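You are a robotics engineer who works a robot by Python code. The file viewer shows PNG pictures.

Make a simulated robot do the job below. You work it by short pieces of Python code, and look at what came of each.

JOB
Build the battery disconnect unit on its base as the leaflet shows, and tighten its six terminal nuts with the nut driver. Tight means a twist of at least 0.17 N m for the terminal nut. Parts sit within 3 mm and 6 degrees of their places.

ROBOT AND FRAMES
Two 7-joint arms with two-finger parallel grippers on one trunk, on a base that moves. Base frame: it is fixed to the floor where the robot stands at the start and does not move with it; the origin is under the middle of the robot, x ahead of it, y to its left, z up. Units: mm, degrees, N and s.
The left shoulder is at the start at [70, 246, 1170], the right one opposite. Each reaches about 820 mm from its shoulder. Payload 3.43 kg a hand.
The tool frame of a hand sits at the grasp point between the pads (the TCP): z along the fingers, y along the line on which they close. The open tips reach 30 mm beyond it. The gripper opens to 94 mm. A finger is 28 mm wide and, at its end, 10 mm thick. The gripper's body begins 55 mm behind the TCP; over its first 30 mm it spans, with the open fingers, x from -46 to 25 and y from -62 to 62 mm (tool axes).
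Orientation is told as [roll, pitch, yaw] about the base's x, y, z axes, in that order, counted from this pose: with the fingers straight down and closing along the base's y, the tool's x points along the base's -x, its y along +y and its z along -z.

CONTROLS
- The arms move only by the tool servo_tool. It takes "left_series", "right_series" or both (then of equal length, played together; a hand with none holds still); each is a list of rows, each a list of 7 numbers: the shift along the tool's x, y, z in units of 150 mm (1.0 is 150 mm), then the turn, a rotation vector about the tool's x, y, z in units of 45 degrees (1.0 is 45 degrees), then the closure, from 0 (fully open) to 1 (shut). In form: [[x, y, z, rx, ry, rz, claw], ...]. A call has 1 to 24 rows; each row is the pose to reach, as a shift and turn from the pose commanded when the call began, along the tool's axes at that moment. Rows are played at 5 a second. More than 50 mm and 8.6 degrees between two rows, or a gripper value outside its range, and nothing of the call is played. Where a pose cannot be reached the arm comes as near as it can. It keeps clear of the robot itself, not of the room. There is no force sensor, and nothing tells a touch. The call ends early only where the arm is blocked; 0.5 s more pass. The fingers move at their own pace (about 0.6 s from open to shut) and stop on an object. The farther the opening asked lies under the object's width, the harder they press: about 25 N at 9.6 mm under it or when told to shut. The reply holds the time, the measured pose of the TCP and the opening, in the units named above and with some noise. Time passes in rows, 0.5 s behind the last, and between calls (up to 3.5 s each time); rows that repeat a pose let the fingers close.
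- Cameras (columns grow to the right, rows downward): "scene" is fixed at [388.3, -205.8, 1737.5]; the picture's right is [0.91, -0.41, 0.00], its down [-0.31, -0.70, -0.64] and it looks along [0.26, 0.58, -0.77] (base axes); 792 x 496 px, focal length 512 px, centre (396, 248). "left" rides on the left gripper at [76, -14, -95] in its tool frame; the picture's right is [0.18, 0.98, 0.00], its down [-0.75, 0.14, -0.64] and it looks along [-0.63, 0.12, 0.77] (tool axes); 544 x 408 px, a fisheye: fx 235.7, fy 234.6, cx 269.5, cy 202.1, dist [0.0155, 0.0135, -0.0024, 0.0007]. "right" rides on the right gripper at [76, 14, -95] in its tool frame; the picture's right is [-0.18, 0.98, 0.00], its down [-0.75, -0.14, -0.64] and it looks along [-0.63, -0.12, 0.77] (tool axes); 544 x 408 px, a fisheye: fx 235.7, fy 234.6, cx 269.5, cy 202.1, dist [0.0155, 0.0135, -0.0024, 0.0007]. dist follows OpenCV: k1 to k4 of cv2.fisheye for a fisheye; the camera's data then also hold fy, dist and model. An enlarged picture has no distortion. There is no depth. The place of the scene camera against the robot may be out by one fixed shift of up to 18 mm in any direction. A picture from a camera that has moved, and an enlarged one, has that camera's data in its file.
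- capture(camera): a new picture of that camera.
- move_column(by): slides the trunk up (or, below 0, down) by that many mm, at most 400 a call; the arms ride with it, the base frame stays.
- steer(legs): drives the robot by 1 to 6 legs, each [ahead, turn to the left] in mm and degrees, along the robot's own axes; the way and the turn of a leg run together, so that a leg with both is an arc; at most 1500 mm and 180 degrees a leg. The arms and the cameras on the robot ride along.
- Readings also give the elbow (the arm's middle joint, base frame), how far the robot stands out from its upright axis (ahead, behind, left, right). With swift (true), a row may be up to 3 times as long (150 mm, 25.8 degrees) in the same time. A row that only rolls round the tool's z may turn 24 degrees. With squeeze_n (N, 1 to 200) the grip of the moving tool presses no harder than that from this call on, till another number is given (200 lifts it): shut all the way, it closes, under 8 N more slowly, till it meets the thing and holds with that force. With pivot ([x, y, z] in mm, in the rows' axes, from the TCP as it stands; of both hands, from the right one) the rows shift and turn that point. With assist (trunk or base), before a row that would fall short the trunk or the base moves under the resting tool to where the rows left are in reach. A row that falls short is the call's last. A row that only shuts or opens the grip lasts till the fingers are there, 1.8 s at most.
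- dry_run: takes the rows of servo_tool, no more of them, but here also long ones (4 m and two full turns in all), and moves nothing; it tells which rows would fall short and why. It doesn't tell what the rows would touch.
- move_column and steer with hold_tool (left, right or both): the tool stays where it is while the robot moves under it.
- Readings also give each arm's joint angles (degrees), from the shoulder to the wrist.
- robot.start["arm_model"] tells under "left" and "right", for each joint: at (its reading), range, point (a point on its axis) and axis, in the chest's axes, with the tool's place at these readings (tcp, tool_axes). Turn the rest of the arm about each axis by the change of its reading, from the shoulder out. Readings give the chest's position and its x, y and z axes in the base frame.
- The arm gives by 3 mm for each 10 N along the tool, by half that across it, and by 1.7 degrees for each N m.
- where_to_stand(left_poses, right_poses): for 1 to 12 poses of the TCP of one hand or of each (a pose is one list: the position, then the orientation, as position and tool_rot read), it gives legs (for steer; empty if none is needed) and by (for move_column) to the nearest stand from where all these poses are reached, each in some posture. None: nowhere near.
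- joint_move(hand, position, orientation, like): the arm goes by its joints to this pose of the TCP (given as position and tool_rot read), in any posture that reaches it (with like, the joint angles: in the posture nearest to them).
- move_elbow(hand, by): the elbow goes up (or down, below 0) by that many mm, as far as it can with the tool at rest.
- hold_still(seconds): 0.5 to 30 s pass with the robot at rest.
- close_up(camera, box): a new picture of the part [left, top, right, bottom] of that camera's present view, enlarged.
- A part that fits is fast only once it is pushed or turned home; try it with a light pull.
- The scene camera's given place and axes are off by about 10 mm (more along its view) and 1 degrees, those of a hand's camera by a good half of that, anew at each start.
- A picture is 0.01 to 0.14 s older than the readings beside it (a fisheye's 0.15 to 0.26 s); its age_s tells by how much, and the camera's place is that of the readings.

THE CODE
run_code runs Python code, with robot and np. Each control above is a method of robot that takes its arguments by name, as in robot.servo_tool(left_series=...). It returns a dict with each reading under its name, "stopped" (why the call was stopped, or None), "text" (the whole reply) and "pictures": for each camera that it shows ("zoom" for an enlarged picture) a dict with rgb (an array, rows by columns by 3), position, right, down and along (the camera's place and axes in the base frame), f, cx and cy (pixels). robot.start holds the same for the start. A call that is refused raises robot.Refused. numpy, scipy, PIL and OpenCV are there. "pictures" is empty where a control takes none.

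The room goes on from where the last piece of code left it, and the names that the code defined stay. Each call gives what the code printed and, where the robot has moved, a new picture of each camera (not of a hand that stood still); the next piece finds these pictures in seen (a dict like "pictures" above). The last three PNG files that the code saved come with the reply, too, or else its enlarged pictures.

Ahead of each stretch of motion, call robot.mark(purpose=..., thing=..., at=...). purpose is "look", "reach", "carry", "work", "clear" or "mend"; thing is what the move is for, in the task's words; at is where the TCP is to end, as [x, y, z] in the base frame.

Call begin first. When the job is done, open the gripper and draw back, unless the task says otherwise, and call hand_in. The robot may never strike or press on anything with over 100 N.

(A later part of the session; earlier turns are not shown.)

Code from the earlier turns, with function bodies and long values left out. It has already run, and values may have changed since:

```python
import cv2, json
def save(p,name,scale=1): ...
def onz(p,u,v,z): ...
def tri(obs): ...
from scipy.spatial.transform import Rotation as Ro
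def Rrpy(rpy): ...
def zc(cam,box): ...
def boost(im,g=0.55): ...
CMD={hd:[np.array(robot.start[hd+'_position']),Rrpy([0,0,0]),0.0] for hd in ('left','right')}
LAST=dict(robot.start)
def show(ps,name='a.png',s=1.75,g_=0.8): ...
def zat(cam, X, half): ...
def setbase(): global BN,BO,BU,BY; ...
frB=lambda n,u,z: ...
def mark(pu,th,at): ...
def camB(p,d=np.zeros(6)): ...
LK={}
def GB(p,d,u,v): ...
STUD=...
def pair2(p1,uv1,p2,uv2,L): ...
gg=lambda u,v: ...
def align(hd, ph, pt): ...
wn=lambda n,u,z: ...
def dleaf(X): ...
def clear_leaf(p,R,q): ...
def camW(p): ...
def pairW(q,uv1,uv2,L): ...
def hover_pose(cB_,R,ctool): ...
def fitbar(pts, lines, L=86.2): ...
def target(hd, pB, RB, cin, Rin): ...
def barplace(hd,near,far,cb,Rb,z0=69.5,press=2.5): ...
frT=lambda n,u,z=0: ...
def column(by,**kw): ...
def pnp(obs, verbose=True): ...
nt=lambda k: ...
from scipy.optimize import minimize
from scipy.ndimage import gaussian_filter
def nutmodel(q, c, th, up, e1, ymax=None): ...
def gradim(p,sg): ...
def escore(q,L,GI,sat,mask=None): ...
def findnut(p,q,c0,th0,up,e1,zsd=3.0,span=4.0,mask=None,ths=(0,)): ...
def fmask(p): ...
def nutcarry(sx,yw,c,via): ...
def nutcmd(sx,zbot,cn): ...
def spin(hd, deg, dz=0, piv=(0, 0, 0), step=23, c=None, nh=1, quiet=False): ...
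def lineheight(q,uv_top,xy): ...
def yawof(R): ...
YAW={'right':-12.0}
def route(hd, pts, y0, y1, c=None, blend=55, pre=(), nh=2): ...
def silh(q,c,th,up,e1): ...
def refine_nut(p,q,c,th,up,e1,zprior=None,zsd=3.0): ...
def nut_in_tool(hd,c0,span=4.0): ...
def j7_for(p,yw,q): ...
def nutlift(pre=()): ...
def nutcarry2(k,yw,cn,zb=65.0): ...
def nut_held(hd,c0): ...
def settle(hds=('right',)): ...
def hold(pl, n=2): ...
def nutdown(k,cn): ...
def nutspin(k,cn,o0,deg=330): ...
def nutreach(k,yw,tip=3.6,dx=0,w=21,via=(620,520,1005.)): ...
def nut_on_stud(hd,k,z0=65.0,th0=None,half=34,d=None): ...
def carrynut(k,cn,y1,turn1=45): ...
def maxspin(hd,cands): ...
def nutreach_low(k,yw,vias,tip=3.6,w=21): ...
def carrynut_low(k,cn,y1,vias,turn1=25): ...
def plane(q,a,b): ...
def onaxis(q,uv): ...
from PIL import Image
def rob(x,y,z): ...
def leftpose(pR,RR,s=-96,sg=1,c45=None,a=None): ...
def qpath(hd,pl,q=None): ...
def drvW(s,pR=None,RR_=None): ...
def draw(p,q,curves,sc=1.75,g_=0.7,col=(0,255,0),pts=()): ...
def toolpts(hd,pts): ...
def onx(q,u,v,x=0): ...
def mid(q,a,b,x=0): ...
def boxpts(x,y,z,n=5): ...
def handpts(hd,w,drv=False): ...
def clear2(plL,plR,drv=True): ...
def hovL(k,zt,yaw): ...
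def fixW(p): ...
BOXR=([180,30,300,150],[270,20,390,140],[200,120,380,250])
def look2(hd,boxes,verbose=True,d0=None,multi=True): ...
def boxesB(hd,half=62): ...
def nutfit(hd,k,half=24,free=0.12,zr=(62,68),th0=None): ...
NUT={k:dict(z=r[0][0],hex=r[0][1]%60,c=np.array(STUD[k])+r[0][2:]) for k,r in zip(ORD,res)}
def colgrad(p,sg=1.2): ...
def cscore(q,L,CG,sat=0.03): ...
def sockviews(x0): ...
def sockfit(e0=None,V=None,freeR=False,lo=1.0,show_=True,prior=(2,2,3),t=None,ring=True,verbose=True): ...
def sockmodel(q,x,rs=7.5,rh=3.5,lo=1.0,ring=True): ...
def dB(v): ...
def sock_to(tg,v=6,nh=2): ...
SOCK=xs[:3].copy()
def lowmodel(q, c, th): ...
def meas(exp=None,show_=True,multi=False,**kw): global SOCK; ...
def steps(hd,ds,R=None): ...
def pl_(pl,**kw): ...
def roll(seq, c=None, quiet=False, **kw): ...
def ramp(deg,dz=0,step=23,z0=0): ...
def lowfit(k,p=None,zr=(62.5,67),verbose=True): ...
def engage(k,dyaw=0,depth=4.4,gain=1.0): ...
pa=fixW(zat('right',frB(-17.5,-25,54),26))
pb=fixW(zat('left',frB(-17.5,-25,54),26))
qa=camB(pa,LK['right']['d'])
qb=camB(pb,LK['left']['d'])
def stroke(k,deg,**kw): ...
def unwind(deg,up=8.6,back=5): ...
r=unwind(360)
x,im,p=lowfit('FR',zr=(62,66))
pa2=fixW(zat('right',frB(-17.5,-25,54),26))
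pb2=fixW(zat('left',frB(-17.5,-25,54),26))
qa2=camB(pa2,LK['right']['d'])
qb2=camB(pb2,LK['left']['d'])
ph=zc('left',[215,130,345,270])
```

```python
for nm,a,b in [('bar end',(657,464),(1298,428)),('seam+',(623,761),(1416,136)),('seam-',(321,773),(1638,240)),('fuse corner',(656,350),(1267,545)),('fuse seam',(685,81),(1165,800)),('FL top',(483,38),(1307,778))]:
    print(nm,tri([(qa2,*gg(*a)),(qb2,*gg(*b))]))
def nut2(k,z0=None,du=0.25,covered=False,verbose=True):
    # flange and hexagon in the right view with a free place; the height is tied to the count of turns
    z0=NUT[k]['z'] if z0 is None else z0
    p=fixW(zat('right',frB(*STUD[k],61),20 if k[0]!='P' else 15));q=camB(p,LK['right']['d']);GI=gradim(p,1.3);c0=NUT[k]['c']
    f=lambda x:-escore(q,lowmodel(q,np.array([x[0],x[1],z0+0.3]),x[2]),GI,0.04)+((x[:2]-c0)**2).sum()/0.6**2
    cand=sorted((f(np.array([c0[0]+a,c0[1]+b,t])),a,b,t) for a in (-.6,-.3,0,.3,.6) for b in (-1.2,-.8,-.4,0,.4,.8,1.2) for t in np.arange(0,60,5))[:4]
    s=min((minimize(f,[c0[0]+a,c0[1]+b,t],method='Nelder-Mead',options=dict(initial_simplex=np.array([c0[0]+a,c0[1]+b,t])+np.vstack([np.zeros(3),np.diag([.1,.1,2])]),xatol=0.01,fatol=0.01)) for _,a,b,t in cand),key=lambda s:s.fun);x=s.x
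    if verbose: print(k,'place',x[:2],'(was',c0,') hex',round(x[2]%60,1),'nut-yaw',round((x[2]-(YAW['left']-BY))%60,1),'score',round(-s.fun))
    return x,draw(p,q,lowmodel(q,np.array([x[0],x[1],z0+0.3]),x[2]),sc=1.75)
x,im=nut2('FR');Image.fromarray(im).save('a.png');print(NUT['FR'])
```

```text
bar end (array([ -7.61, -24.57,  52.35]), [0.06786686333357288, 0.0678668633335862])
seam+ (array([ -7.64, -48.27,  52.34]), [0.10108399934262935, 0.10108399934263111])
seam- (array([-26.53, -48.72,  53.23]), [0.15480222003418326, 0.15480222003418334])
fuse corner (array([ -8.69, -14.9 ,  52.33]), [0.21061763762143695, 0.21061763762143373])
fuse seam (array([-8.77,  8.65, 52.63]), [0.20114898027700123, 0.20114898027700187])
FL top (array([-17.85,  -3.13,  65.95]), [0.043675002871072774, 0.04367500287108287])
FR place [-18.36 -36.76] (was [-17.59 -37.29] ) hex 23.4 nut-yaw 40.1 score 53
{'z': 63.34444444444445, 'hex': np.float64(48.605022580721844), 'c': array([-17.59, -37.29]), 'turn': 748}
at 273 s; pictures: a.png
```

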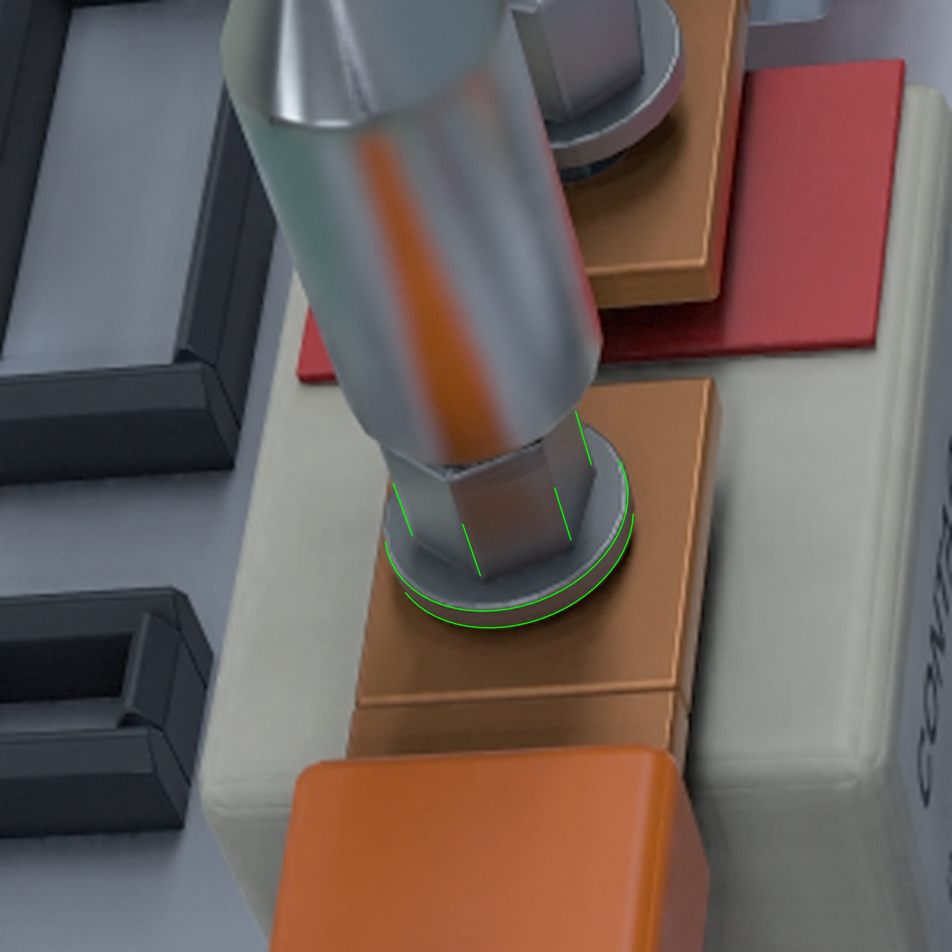

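```python
def crop(p,u,v,h=22,s=6):
    a=boost(p['rgb'],0.7);u0,v0=int(round(u))-h,int(round(v))-h;M=np.float32([[s,0,-u0*s+(s-1)/2],[0,s,-v0*s+(s-1)/2]]);return cv2.warpAffine(a,M,(2*h*s,2*h*s),flags=cv2.INTER_CUBIC),u0,v0
def subpix(p,u,v,w=5):
    a=p['rgb'].astype(np.float32);gr=(a[...,1]/(a[...,0]+10)*200).astype(np.float32);c=np.float32([[[u,v]]]);cv2.cornerSubPix(gr,c,(w,w),(-1,-1),(3,40,0.01));return c[0,0]
for nm,(P,Q,P2,Q2),a,b in [('before -u',(pa,qa,pb,qb),(826,433),(1176,385)),('after -u',(pa2,qa2,pb2,qb2),(817,430),(1167,464)),('before +u',(pa,qa,pb,qb),(849,157),(1008,616)),('after +u',(pa2,qa2,pb2,qb2),(845,154),(1064,718))]:
    A=subpix(P,*gg(*a));B_=subpix(P2,*gg(*b));print(nm,A,gg(*a),B_,gg(*b),tri([(Q,*A),(Q2,*B_)]))
for nm,P,Q,pts in [('before',pb,qb,[(1176,385),(1008,616),(1368,895)]),('after',pb2,qb2,[(1167,464),(1064,718),(1570,652)])]:
    print(nm,[onz(Q,*subpix(P,*gg(*a)),46.5).round(2) for a in pts])
```

```text
before -u [470.57 247.59] (471.7857142857143, 247.21428571428572) [126.67 218.81] (127.78571428571428, 219.78571428571428) (array([  1.54, -16.17,  45.92]), [0.03811119268458413, 0.038111192684581296])
after -u [466.36 245.77] (466.64285714285717, 245.5) [121.28 263.82] (122.64285714285714, 264.92857142857144) (array([  1.01, -15.71,  45.91]), [0.04136782405870727, 0.04136782405871154])
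before +u [484.55  88.96] (484.92857142857144, 89.5) [ 29.99 352.63] (31.785714285714285, 351.7857142857143) (array([ 1.63,  7.65, 46.74]), [0.04659915859347349, 0.04659915859348075])
after +u [482.72  87.39] (482.64285714285717, 87.78571428571429) [ 62.33 412.14] (63.78571428571429, 410.07142857142856) (array([ 1.39,  8.07, 46.74]), [0.03054766182803255, 0.030547661828031588])
before [array([  1.56, -16.32,  46.5 ]), array([ 1.55,  7.73, 46.5 ]), array([-36.58,   7.77,  46.5 ])]
after [array([  1. , -15.9,  46.5]), array([ 1.35,  8.15, 46.5 ]), array([-37.02, -15.42,  46.5 ])]
at 273 s; pictures: none, as the robot has not moved
```

```python
NUT['FR']['c']=np.array([-18.3,-36.85]);NUT['FR']['z']=63.3;NUT['FL']['c']=np.array([-17.85,-2.65])
TIP=np.array([-0.5,-0.1,196.5]);PIV=np.array([-0.5,-0.1,0])
engage('FR',-2,depth=4.6);settle(('left',));print(LAST['left_position']-CMD['left'][0]);meas(show_=False)
HIST=[]
def twist(k,tag=''):
    look2('left',boxesB('left'),False,LK['left']['d']*[1,1,1,0,0,0],False)
    ro=np.degrees(Ro.from_matrix(LK['left']['dR']).as_rotvec());er=np.degrees(Ro.from_matrix(Rrpy(LAST['left_tool_rot'])@CMD['left'][1].T).as_rotvec())
    p=zat('right',frB(*NUT[k]['c'],66),22 if k[0]!='P' else 16);h=zc('left',[235,75,325,275])
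    HIST.append(dict(k=k,turn=NUT[k].get('turn',0),yaw=YAW['left'],ro=ro,er=er,p=p,h=h))
    print(k,'turn',NUT[k].get('turn',0),'yaw',round(YAW['left']),'lag by picture',ro.round(2),'by reading',er.round(2),'w',LAST['left_gripper_width'],'J7',LAST['left_joint angles'][6],tag);return ro[2],er[2]
if SOCK[2]<NUT['FR']['z']-3:
    twist('FR');stroke('FR',130,squeeze_n=16);settle(('left',));twist('FR')
show([HIST[-2]['p'],HIST[-1]['p']],'a.png',g_=0.7)
```

```text
left t 274.9 cmd [ 426.95  758.55 1121.75] err [ 0.25 -0.65 -0.85] [ 0.2  -0.1   0.08] camerr None w 30.5 q [150.2, -13.0, 39.9, 90.4, 7.5, -69.4, 143.8] chest 1227.2
  zs [65.5 62.9 60.3 58.7]
[ 0.35 -0.65 -0.95]
socket B [-18.21 -37.27  58.38   7.46   3.5 ] score 76 in tool [  0.13  -0.5  196.46]
  left tool B [-18.71 -37.18 254.84] rot off [-0.02  0.    0.21] | to nut [ 0.09 -0.42] -4.92
FR turn 748 yaw 128 lag by picture [-0.01  0.    0.21] by reading [ 0.14 -0.02  0.08] w 30.5 J7 143.8 
left t 277.4 cmd [ 426.23  759.13 1121.39] err [-0.43  0.17 -0.49] [ 0.3  -0.11 -0.12] camerr None w 30.5 q [126.9, 5.6, 64.8, 90.8, -26.7, -86.4, 44.0] chest 1227.1
FR turn 878 yaw -2 lag by picture [ 0.24 -0.18  0.08] by reading [ 0.3  -0.11 -0.12] w 30.5 J7 44.0
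at 278 s; pictures: scene, left, a.png
```

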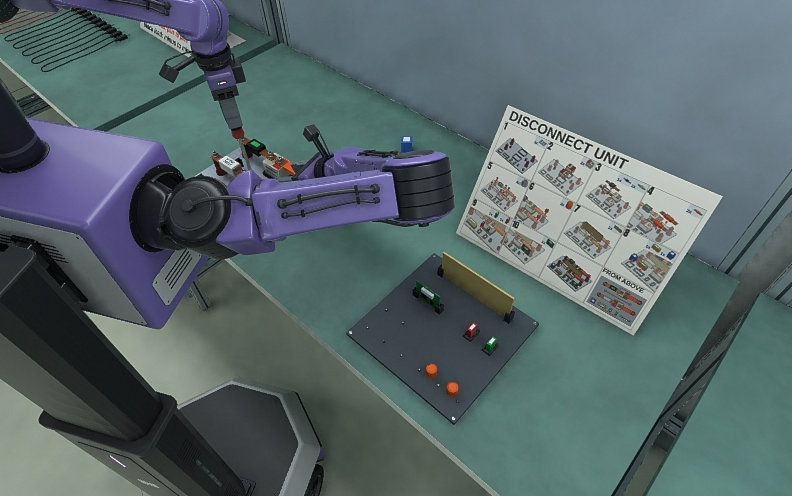

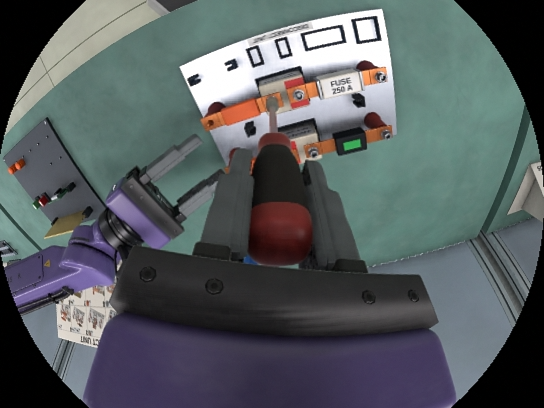

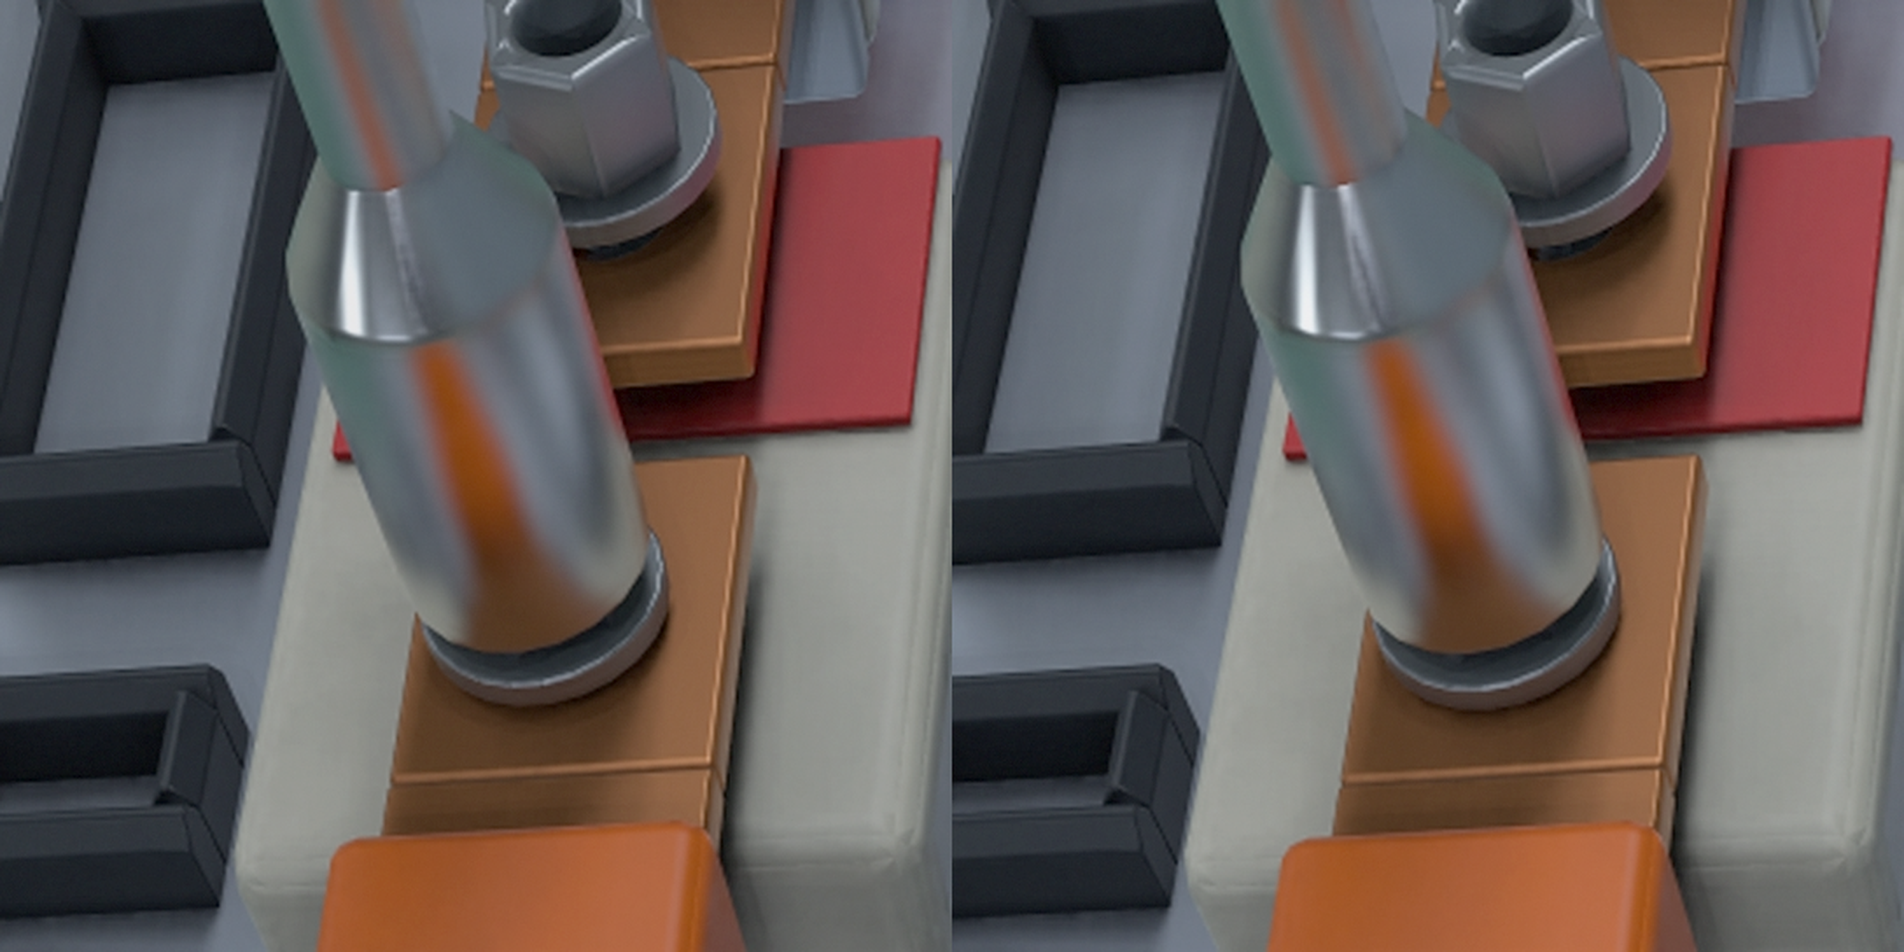

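```python
def nudge(k,deg):
    r=roll([(deg/2,-deg/720),(deg,-deg/360)],quiet=True);NUT[k]['turn']+=deg;NUT[k]['z']-=deg/360;settle(('left',));return twist(k)
for i in range(8):
    a,b=nudge('FR',24)
    if a>0.42: break
show([HIST[-2]['p'],HIST[-1]['p']],'a.png',g_=0.7);show([HIST[-2]['h'],HIST[-1]['h']],'b.png',g_=0.6)
```

```text
FR turn 902 yaw -26 lag by picture [ 0.07 -0.32 -0.08] by reading [ 0.14 -0.18 -0.22] w 30.4 J7 24.3 
FR turn 926 yaw -50 lag by picture [ 0.05 -0.17  0.07] by reading [ 0.05 -0.22 -0.12] w 30.4 J7 4.5 
FR turn 950 yaw -74 lag by picture [ 0.06 -0.28 -0.1 ] by reading [ 0.23 -0.45 -0.22] w 30.4 J7 -15.6 
FR turn 974 yaw -98 lag by picture [-0.06 -0.31  0.01] by reading [ 0.14 -0.42 -0.02] w 30.4 J7 -35.9 
FR turn 998 yaw -122 lag by picture [-0.23 -0.28 -0.04] by reading [-0.08 -0.31 -0.22] w 30.4 J7 -56.5 
FR turn 1022 yaw -146 lag by picture [-0.11 -0.39  0.  ] by reading [ 0.   -0.36 -0.02] w 30.4 J7 -76.4 
FR turn 1046 yaw -170 lag by picture [-0.26 -0.28 -0.08] by reading [-0.06 -0.21 -0.12] w 30.4 J7 -96.9 
FR turn 1070 yaw -194 lag by picture [-0.31 -0.29  0.05] by reading [ 0.24 -0.27 -0.02] w 30.4 J7 -116.6
at 290 s; pictures: scene, left, a.png, b.png
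```

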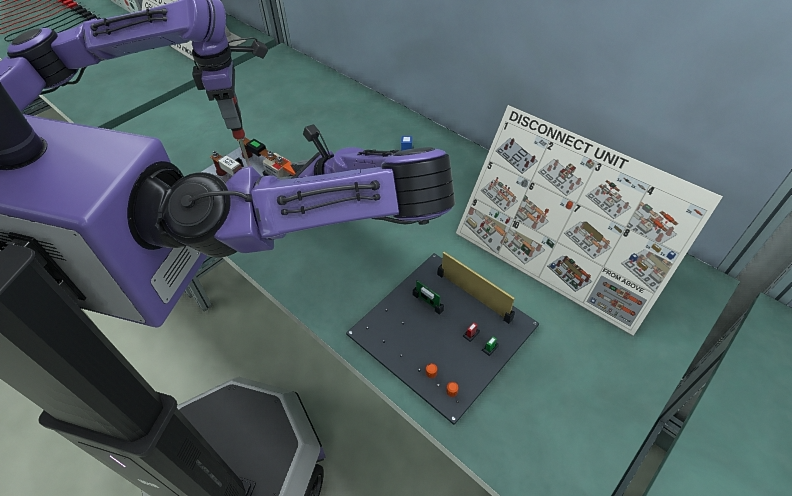

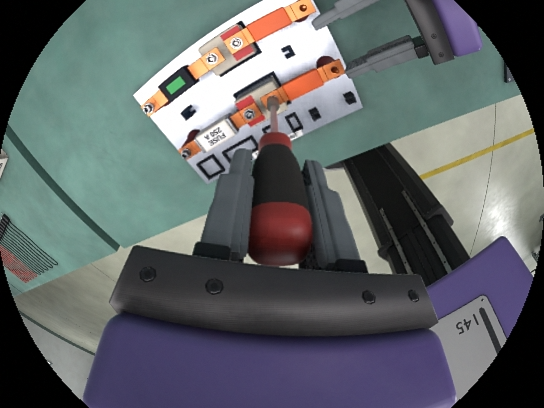

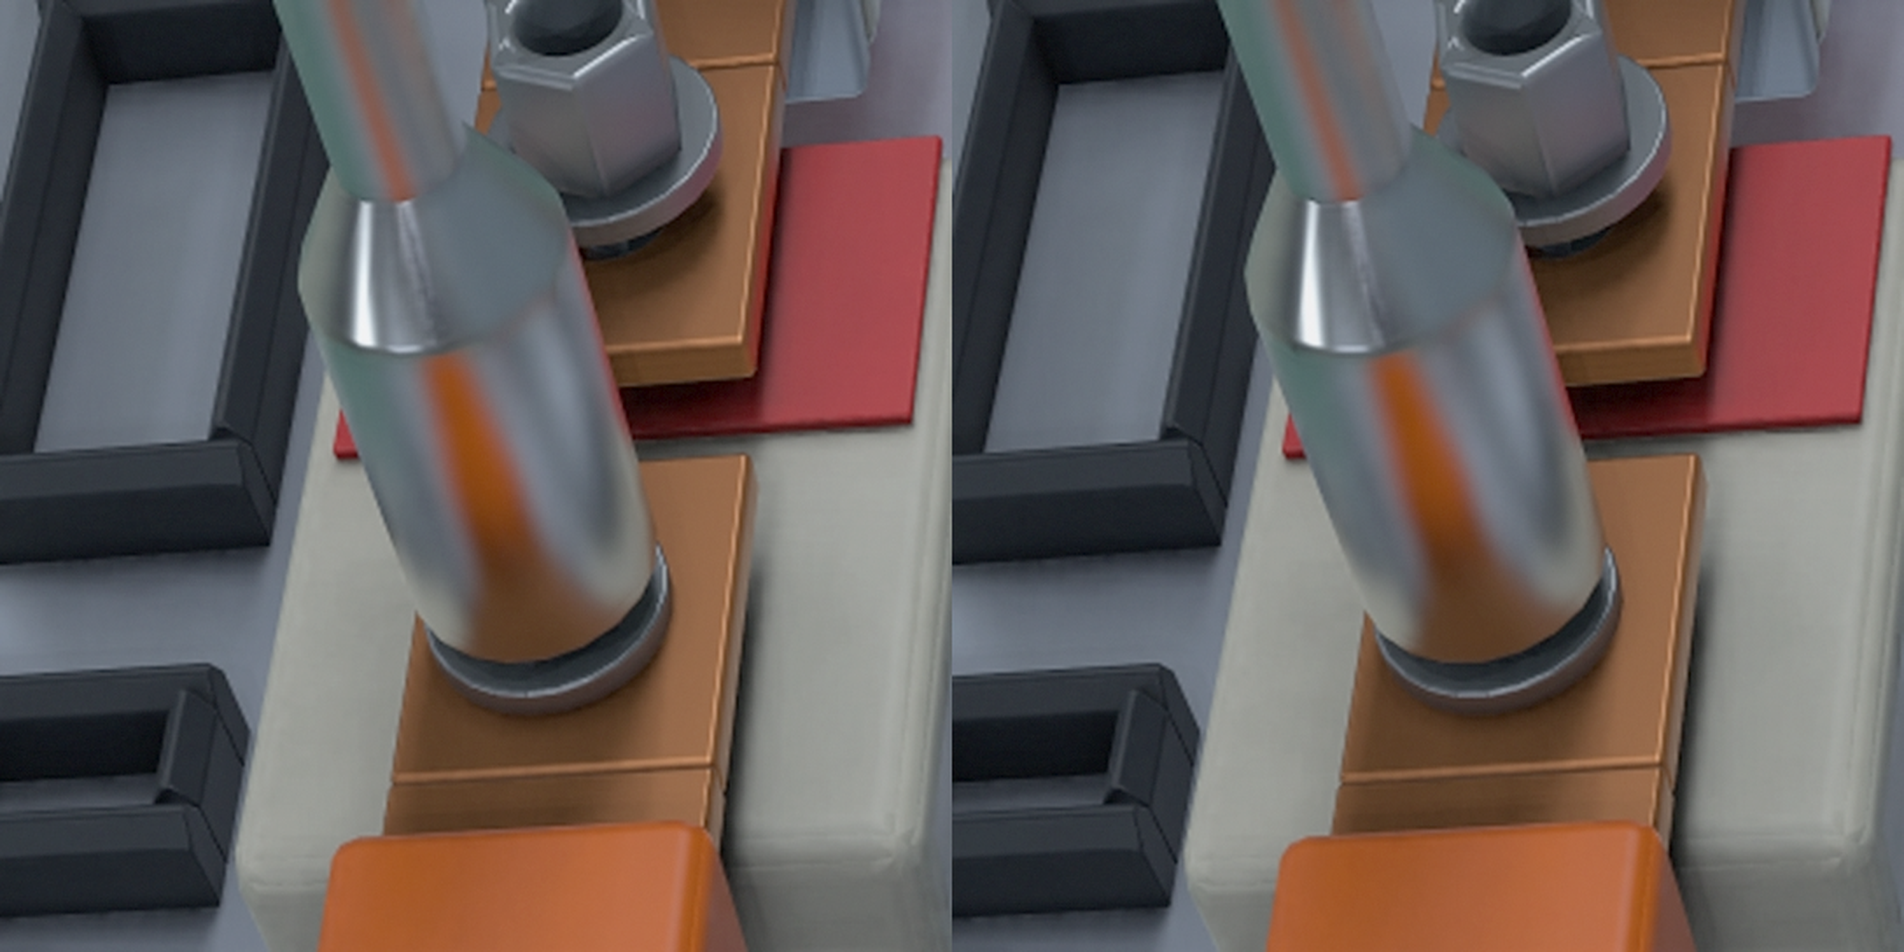

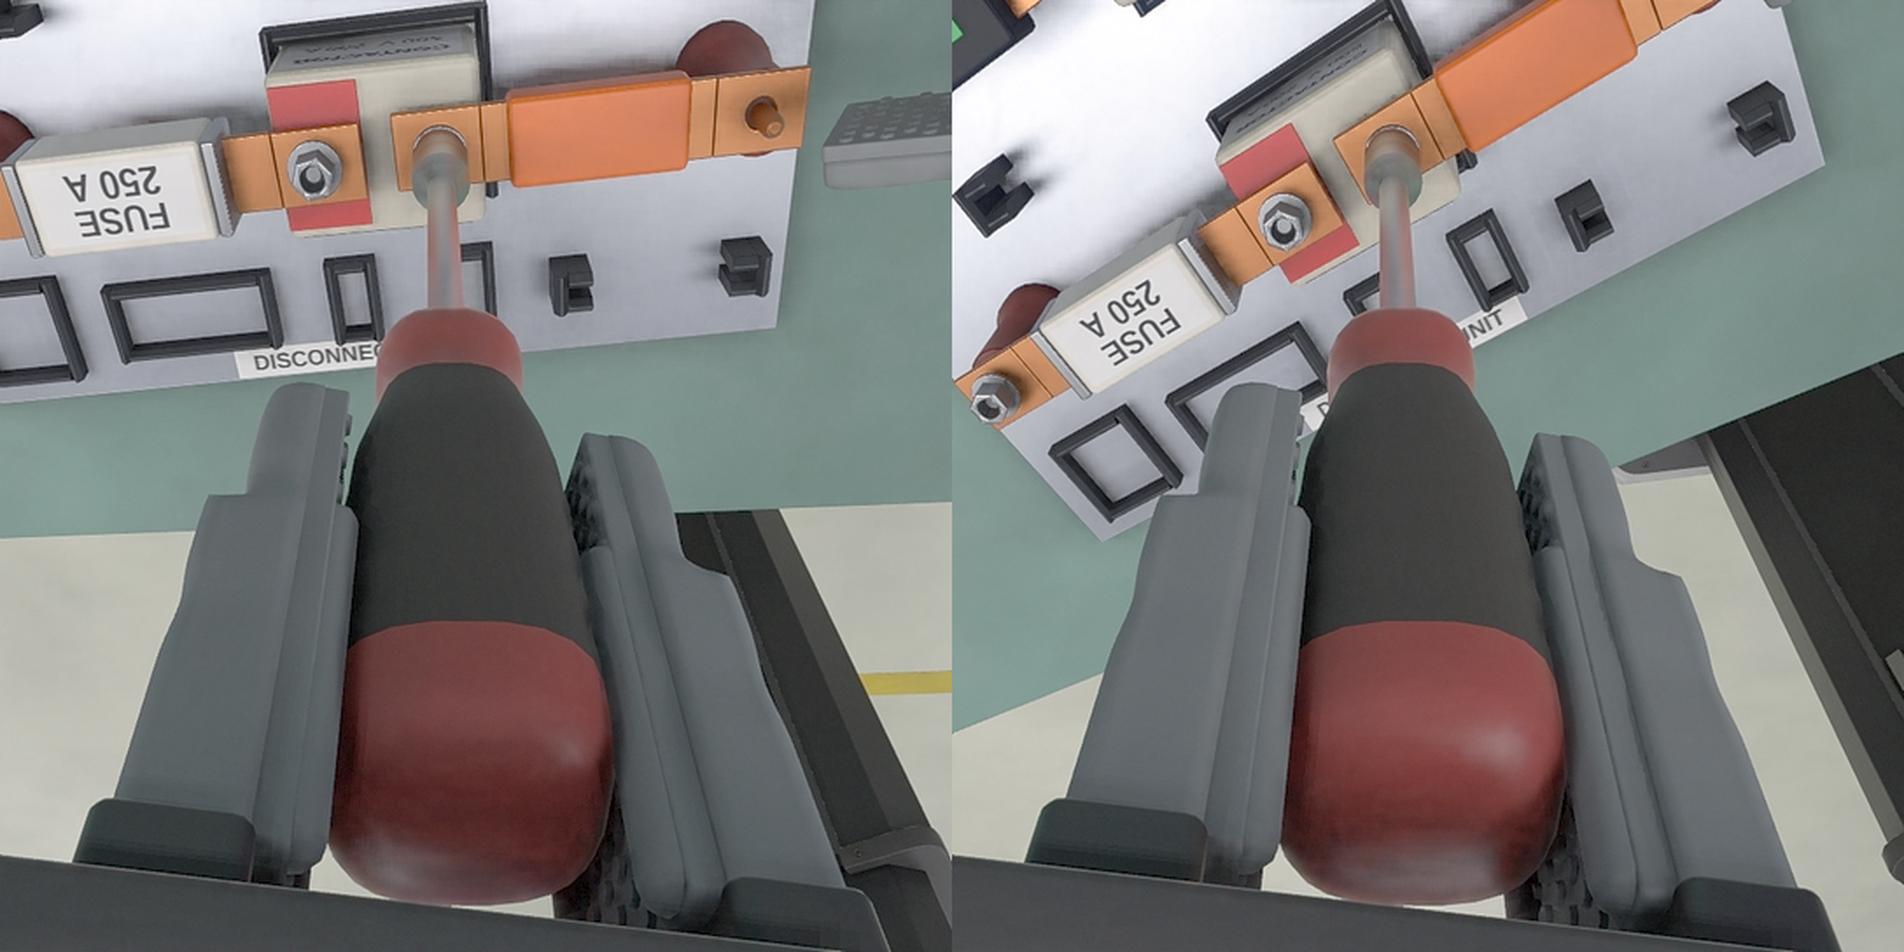

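```python
print([v for k_,v in robot.dry_run(left_series=[[0,0,0,0,0,66/45,1]]).items() if k_=='text'])
for i in range(3):
    a,b=nudge('FR',22)
    if a>0.3: break
show([HIST[-2]['p'],HIST[-1]['p']],'a.png',g_=0.7);show([HIST[-2]['h'],HIST[-1]['h']],'b.png',g_=0.6)
```

```text
['every row is in reach']
FR turn 1092 yaw -216 lag by picture [-0.09 -0.16  0.36] by reading [ 0.1  -0.2   0.28] w 30.4 J7 -134.6
at 292 s; pictures: scene, left, a.png, b.png
```

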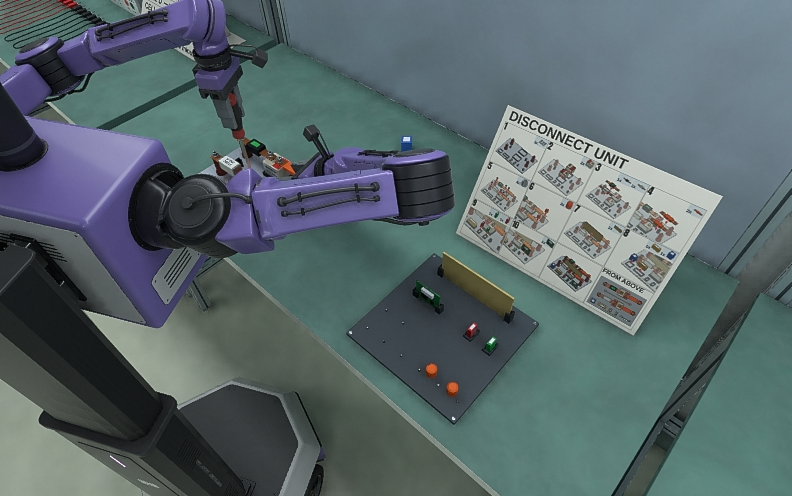

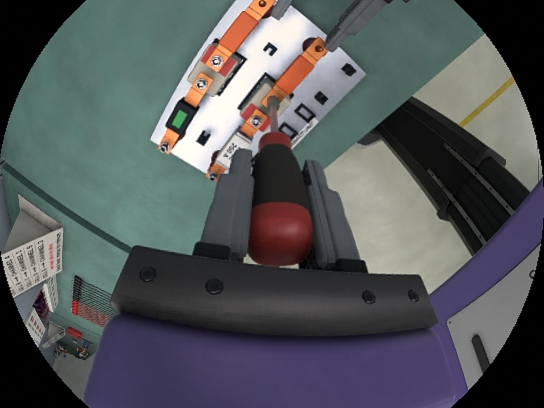

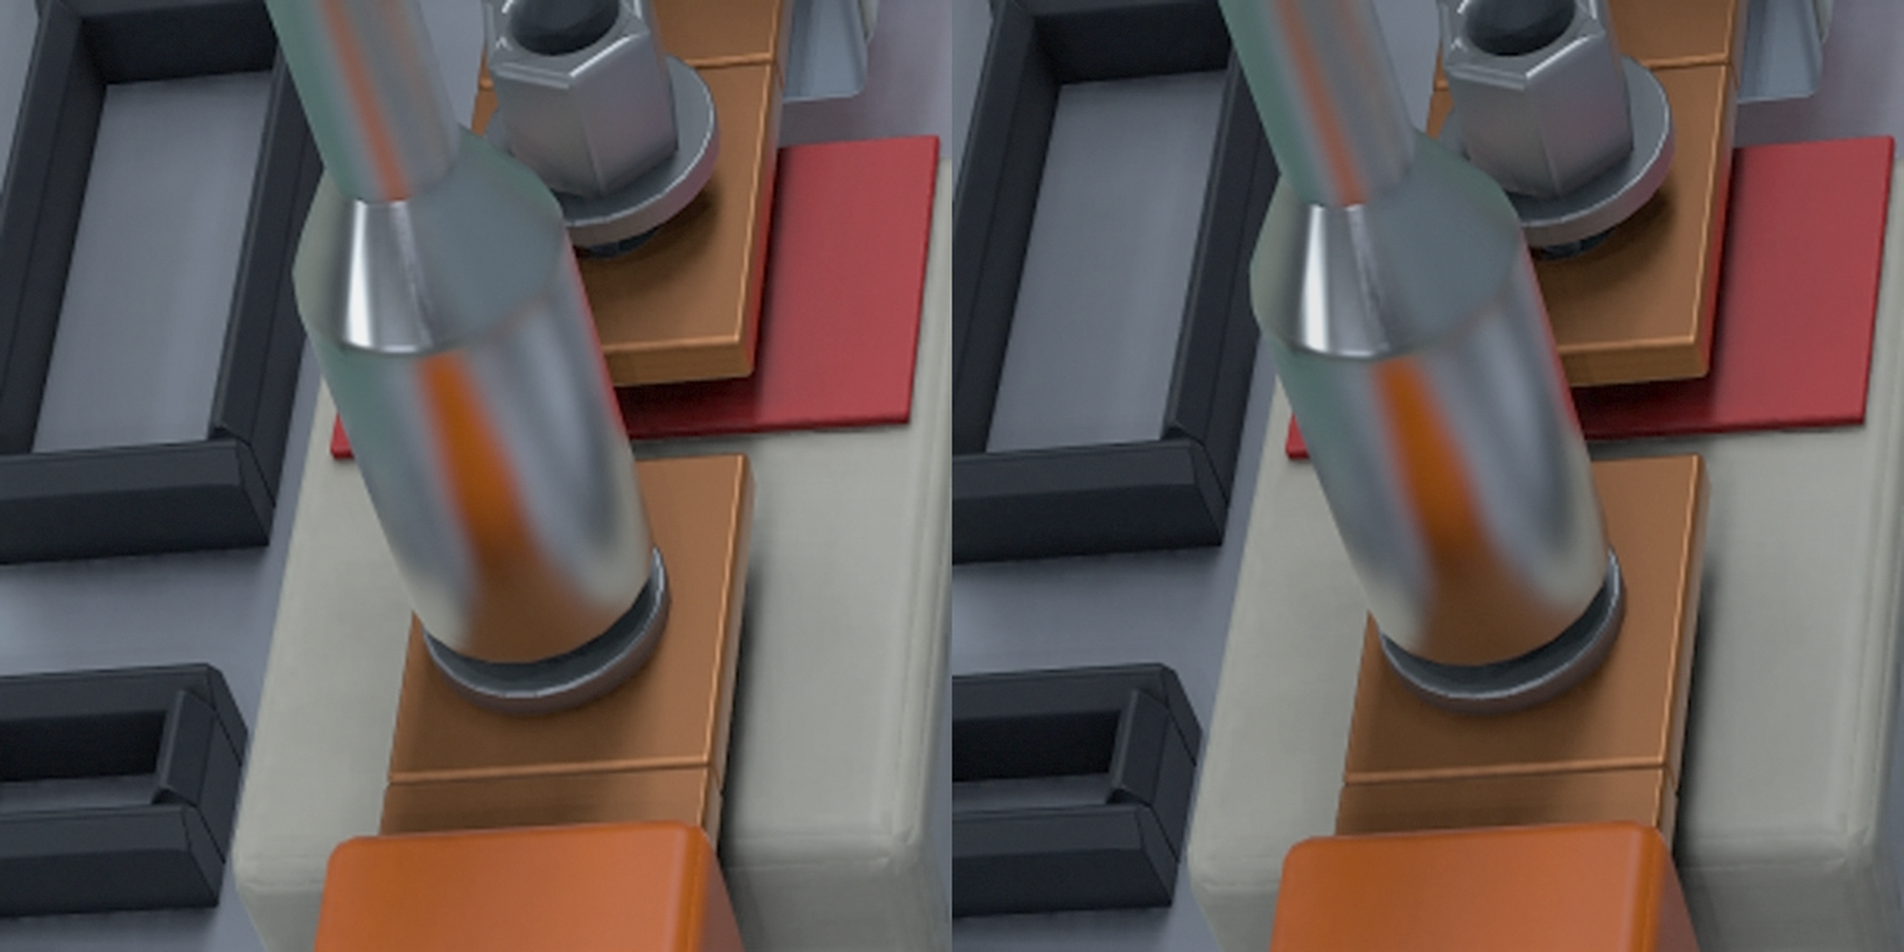

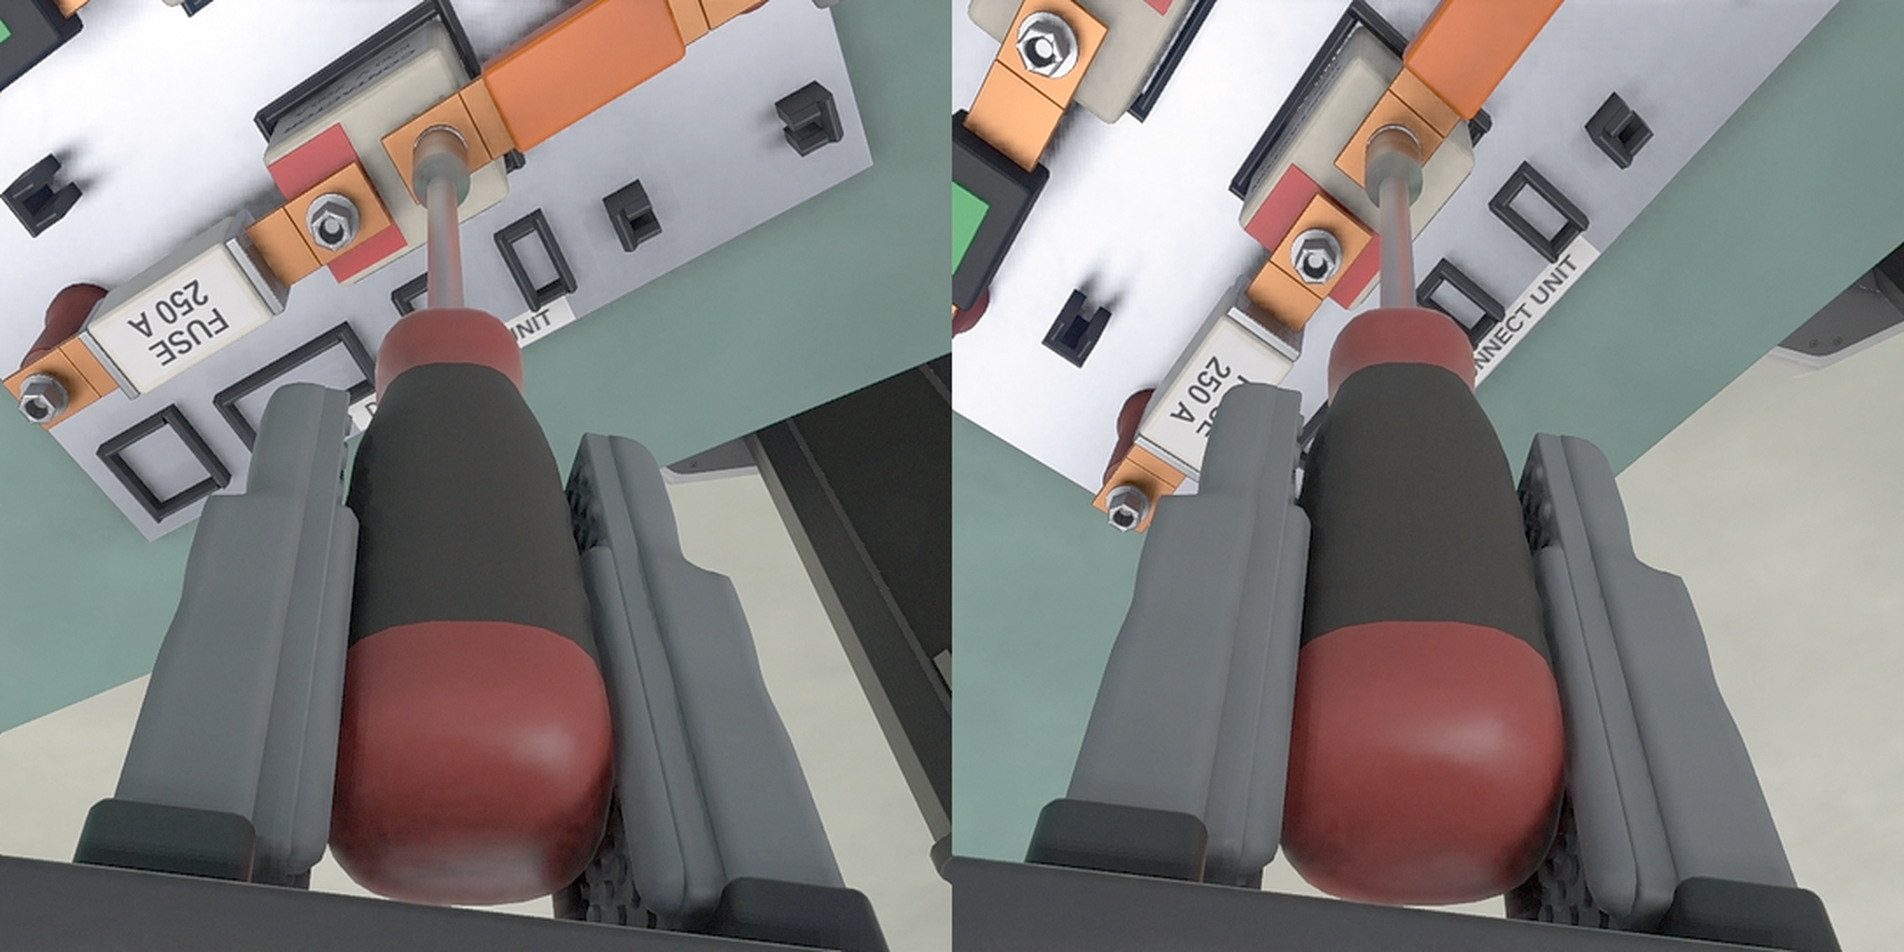

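```python
a,b=nudge('FR',18)
show([HIST[-2]['p'],HIST[-1]['p']],'a.png',g_=0.7);show([HIST[-2]['h'],HIST[-1]['h']],'b.png',g_=0.6)
```

```text
FR turn 1110 yaw -234 lag by picture [-0.11 -0.29 -0.01] by reading [ 0.18 -0.24  0.08] w 30.4 J7 -150.0
at 293 s; pictures: scene, left, a.png, b.png
```

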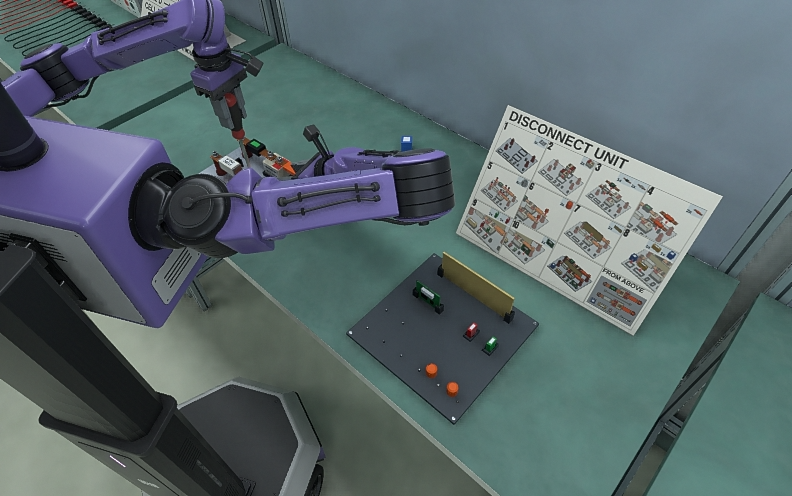

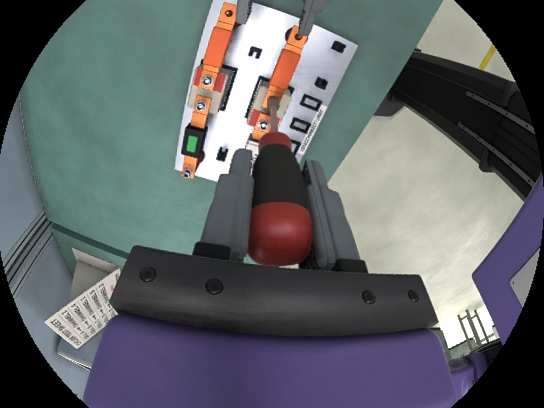

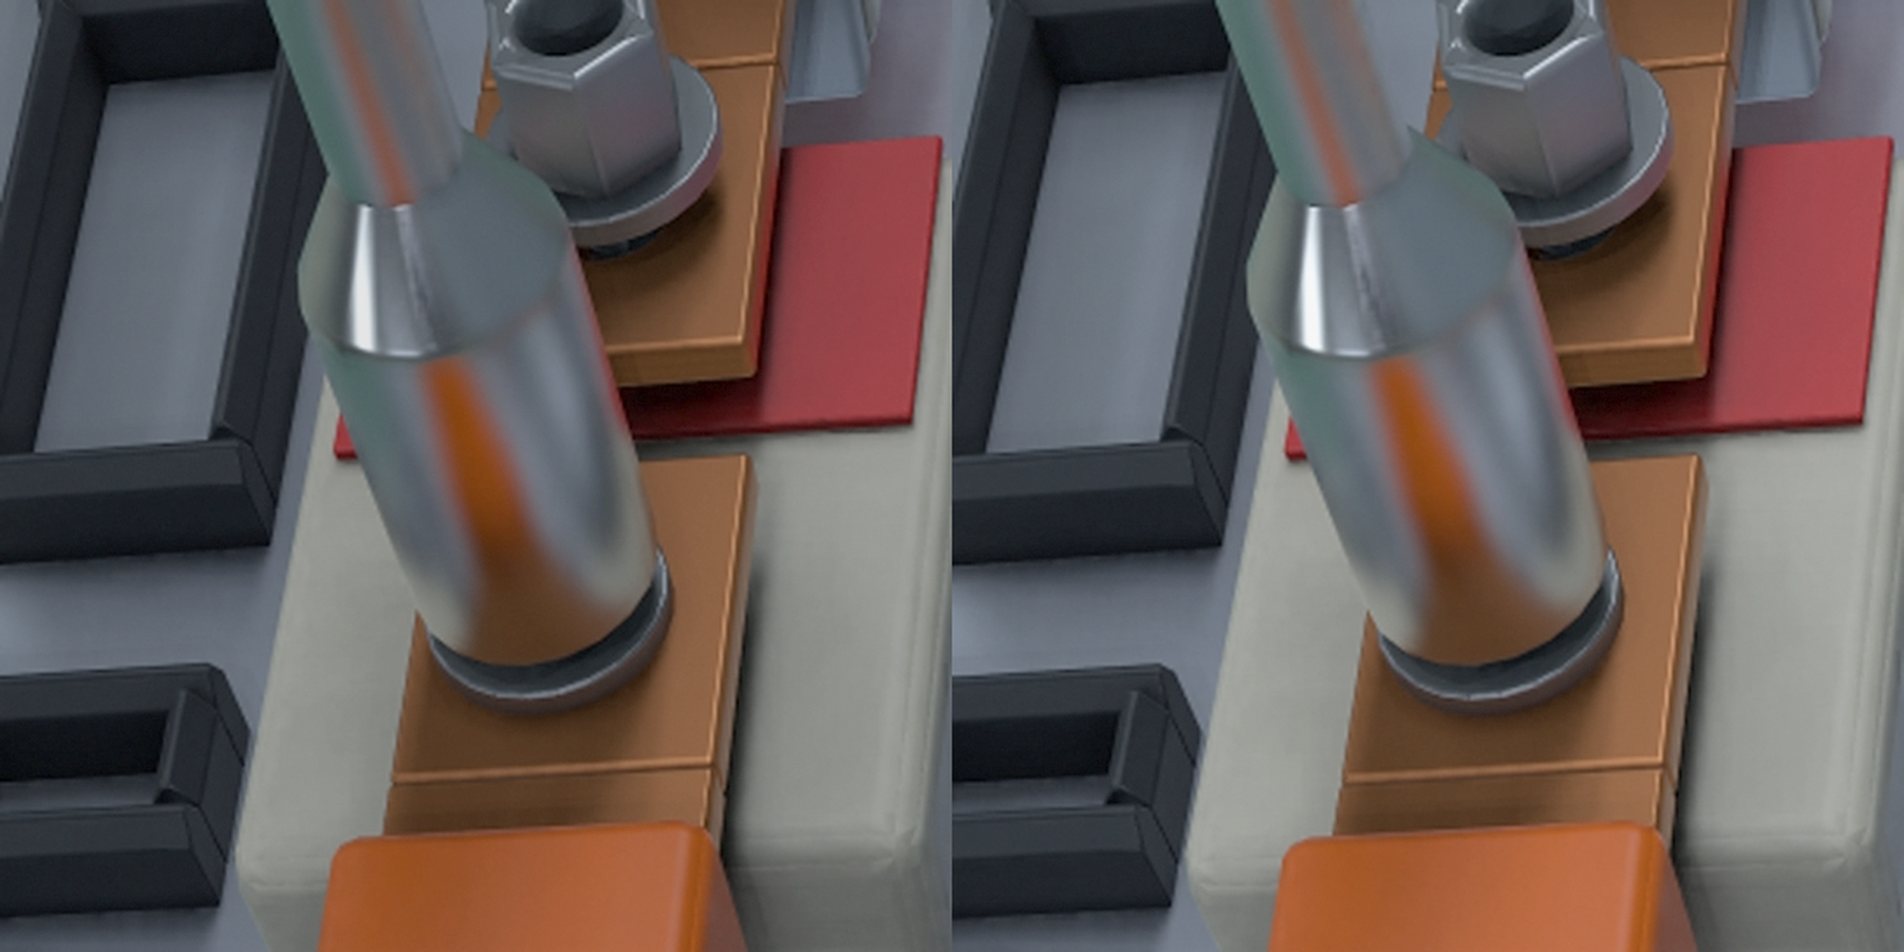

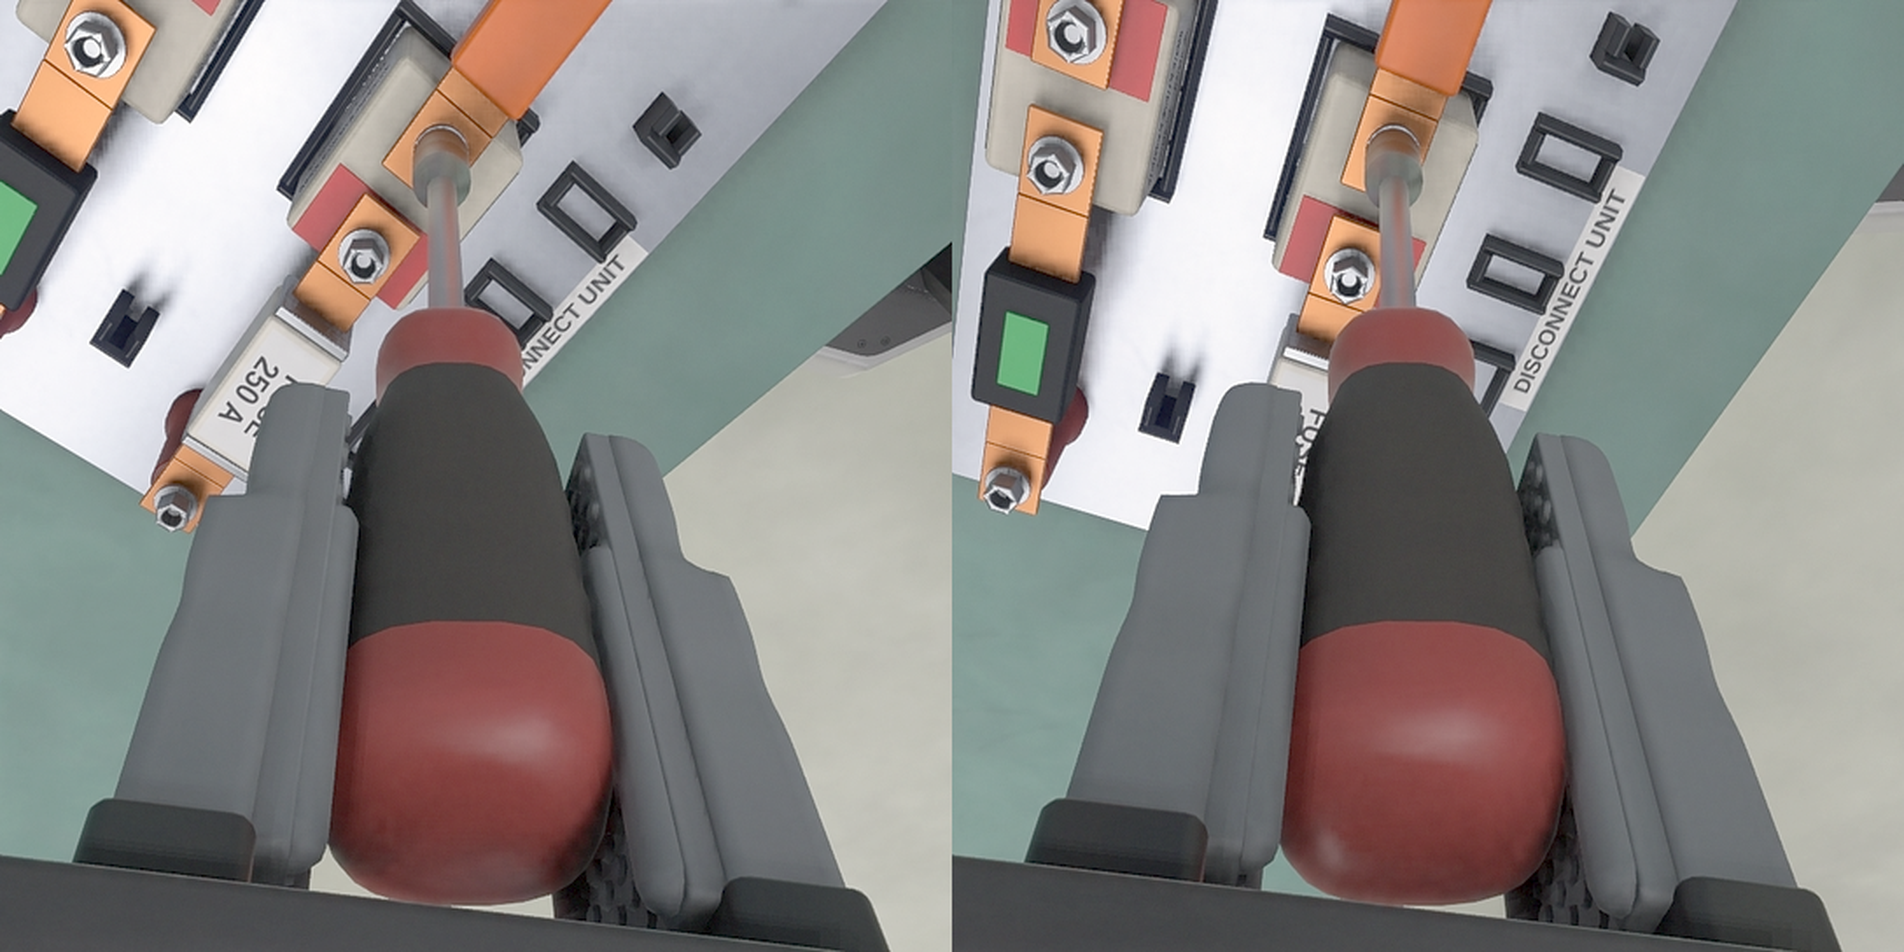

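```python
def reg(a,b,box):
    A=a[box[1]:box[3],box[0]:box[2]].astype(np.float32).mean(2);B_=b[box[1]:box[3],box[0]:box[2]].astype(np.float32).mean(2)
    W=np.eye(2,3,dtype=np.float32);cv2.findTransformECC(A,B_,W,cv2.MOTION_TRANSLATION,(3,100,1e-5),None,3);return W[:,2]
ref=HIST[0]['p']['rgb'];tiles=[]
for h in HIST:
    im=h['p']['rgb'];s=reg(ref,im,(200,420,440,500));al=cv2.warpAffine(im,np.float32([[1,0,-s[0]],[0,1,-s[1]]]),(544,544),flags=cv2.INTER_CUBIC)
    col=al[392:420,285:325].astype(float);prof=(col[...,0]-col[...,2]).mean(1);d=np.maximum(np.diff(gaussian_filter(prof,0.8)),0);i=np.argmax(d);w=d[max(i-3,0):i+4];y=392+(np.arange(max(i-3,0),max(i-3,0)+len(w))*w).sum()/w.sum()
    print(h['turn'],s.round(2),'flange y',round(y,2),'mm',round((y-402)/7.2,2))
    t=np.ascontiguousarray(cv2.resize(boost(al[300:420,230:400],0.45),None,fx=2.7,fy=2.7,interpolation=cv2.INTER_CUBIC));cv2.putText(t,str(h['turn']),(5,25),0,0.8,(0,255,0),2);tiles.append(t)
Image.fromarray(np.vstack([np.hstack(tiles[i:i+4]) for i in (0,4,8)])).save('a.png')
```

```text
748 [-0. -0.] flange y 392.81 mm -1.28
878 [-0.72  0.03] flange y 393.75 mm -1.15
902 [0.1  1.38] flange y 394.14 mm -1.09
926 [0.48 1.16] flange y 394.39 mm -1.06
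950 [-1.19  0.66] flange y 394.87 mm -0.99
974 [-1.96 -0.82] flange y 395.23 mm -0.94
998 [ 0.27 -1.03] flange y 395.89 mm -0.85
1022 [-1.52 -1.52] flange y 396.28 mm -0.8
1046 [ 0.44 -0.38] flange y 396.94 mm -0.7
1070 [-1.32 -0.74] flange y 397.4 mm -0.64
1092 [ 0.54 -0.4 ] flange y 397.93 mm -0.57
1110 [-0.28 -0.35] flange y 398.28 mm -0.52
at 293 s; pictures: a.png
```

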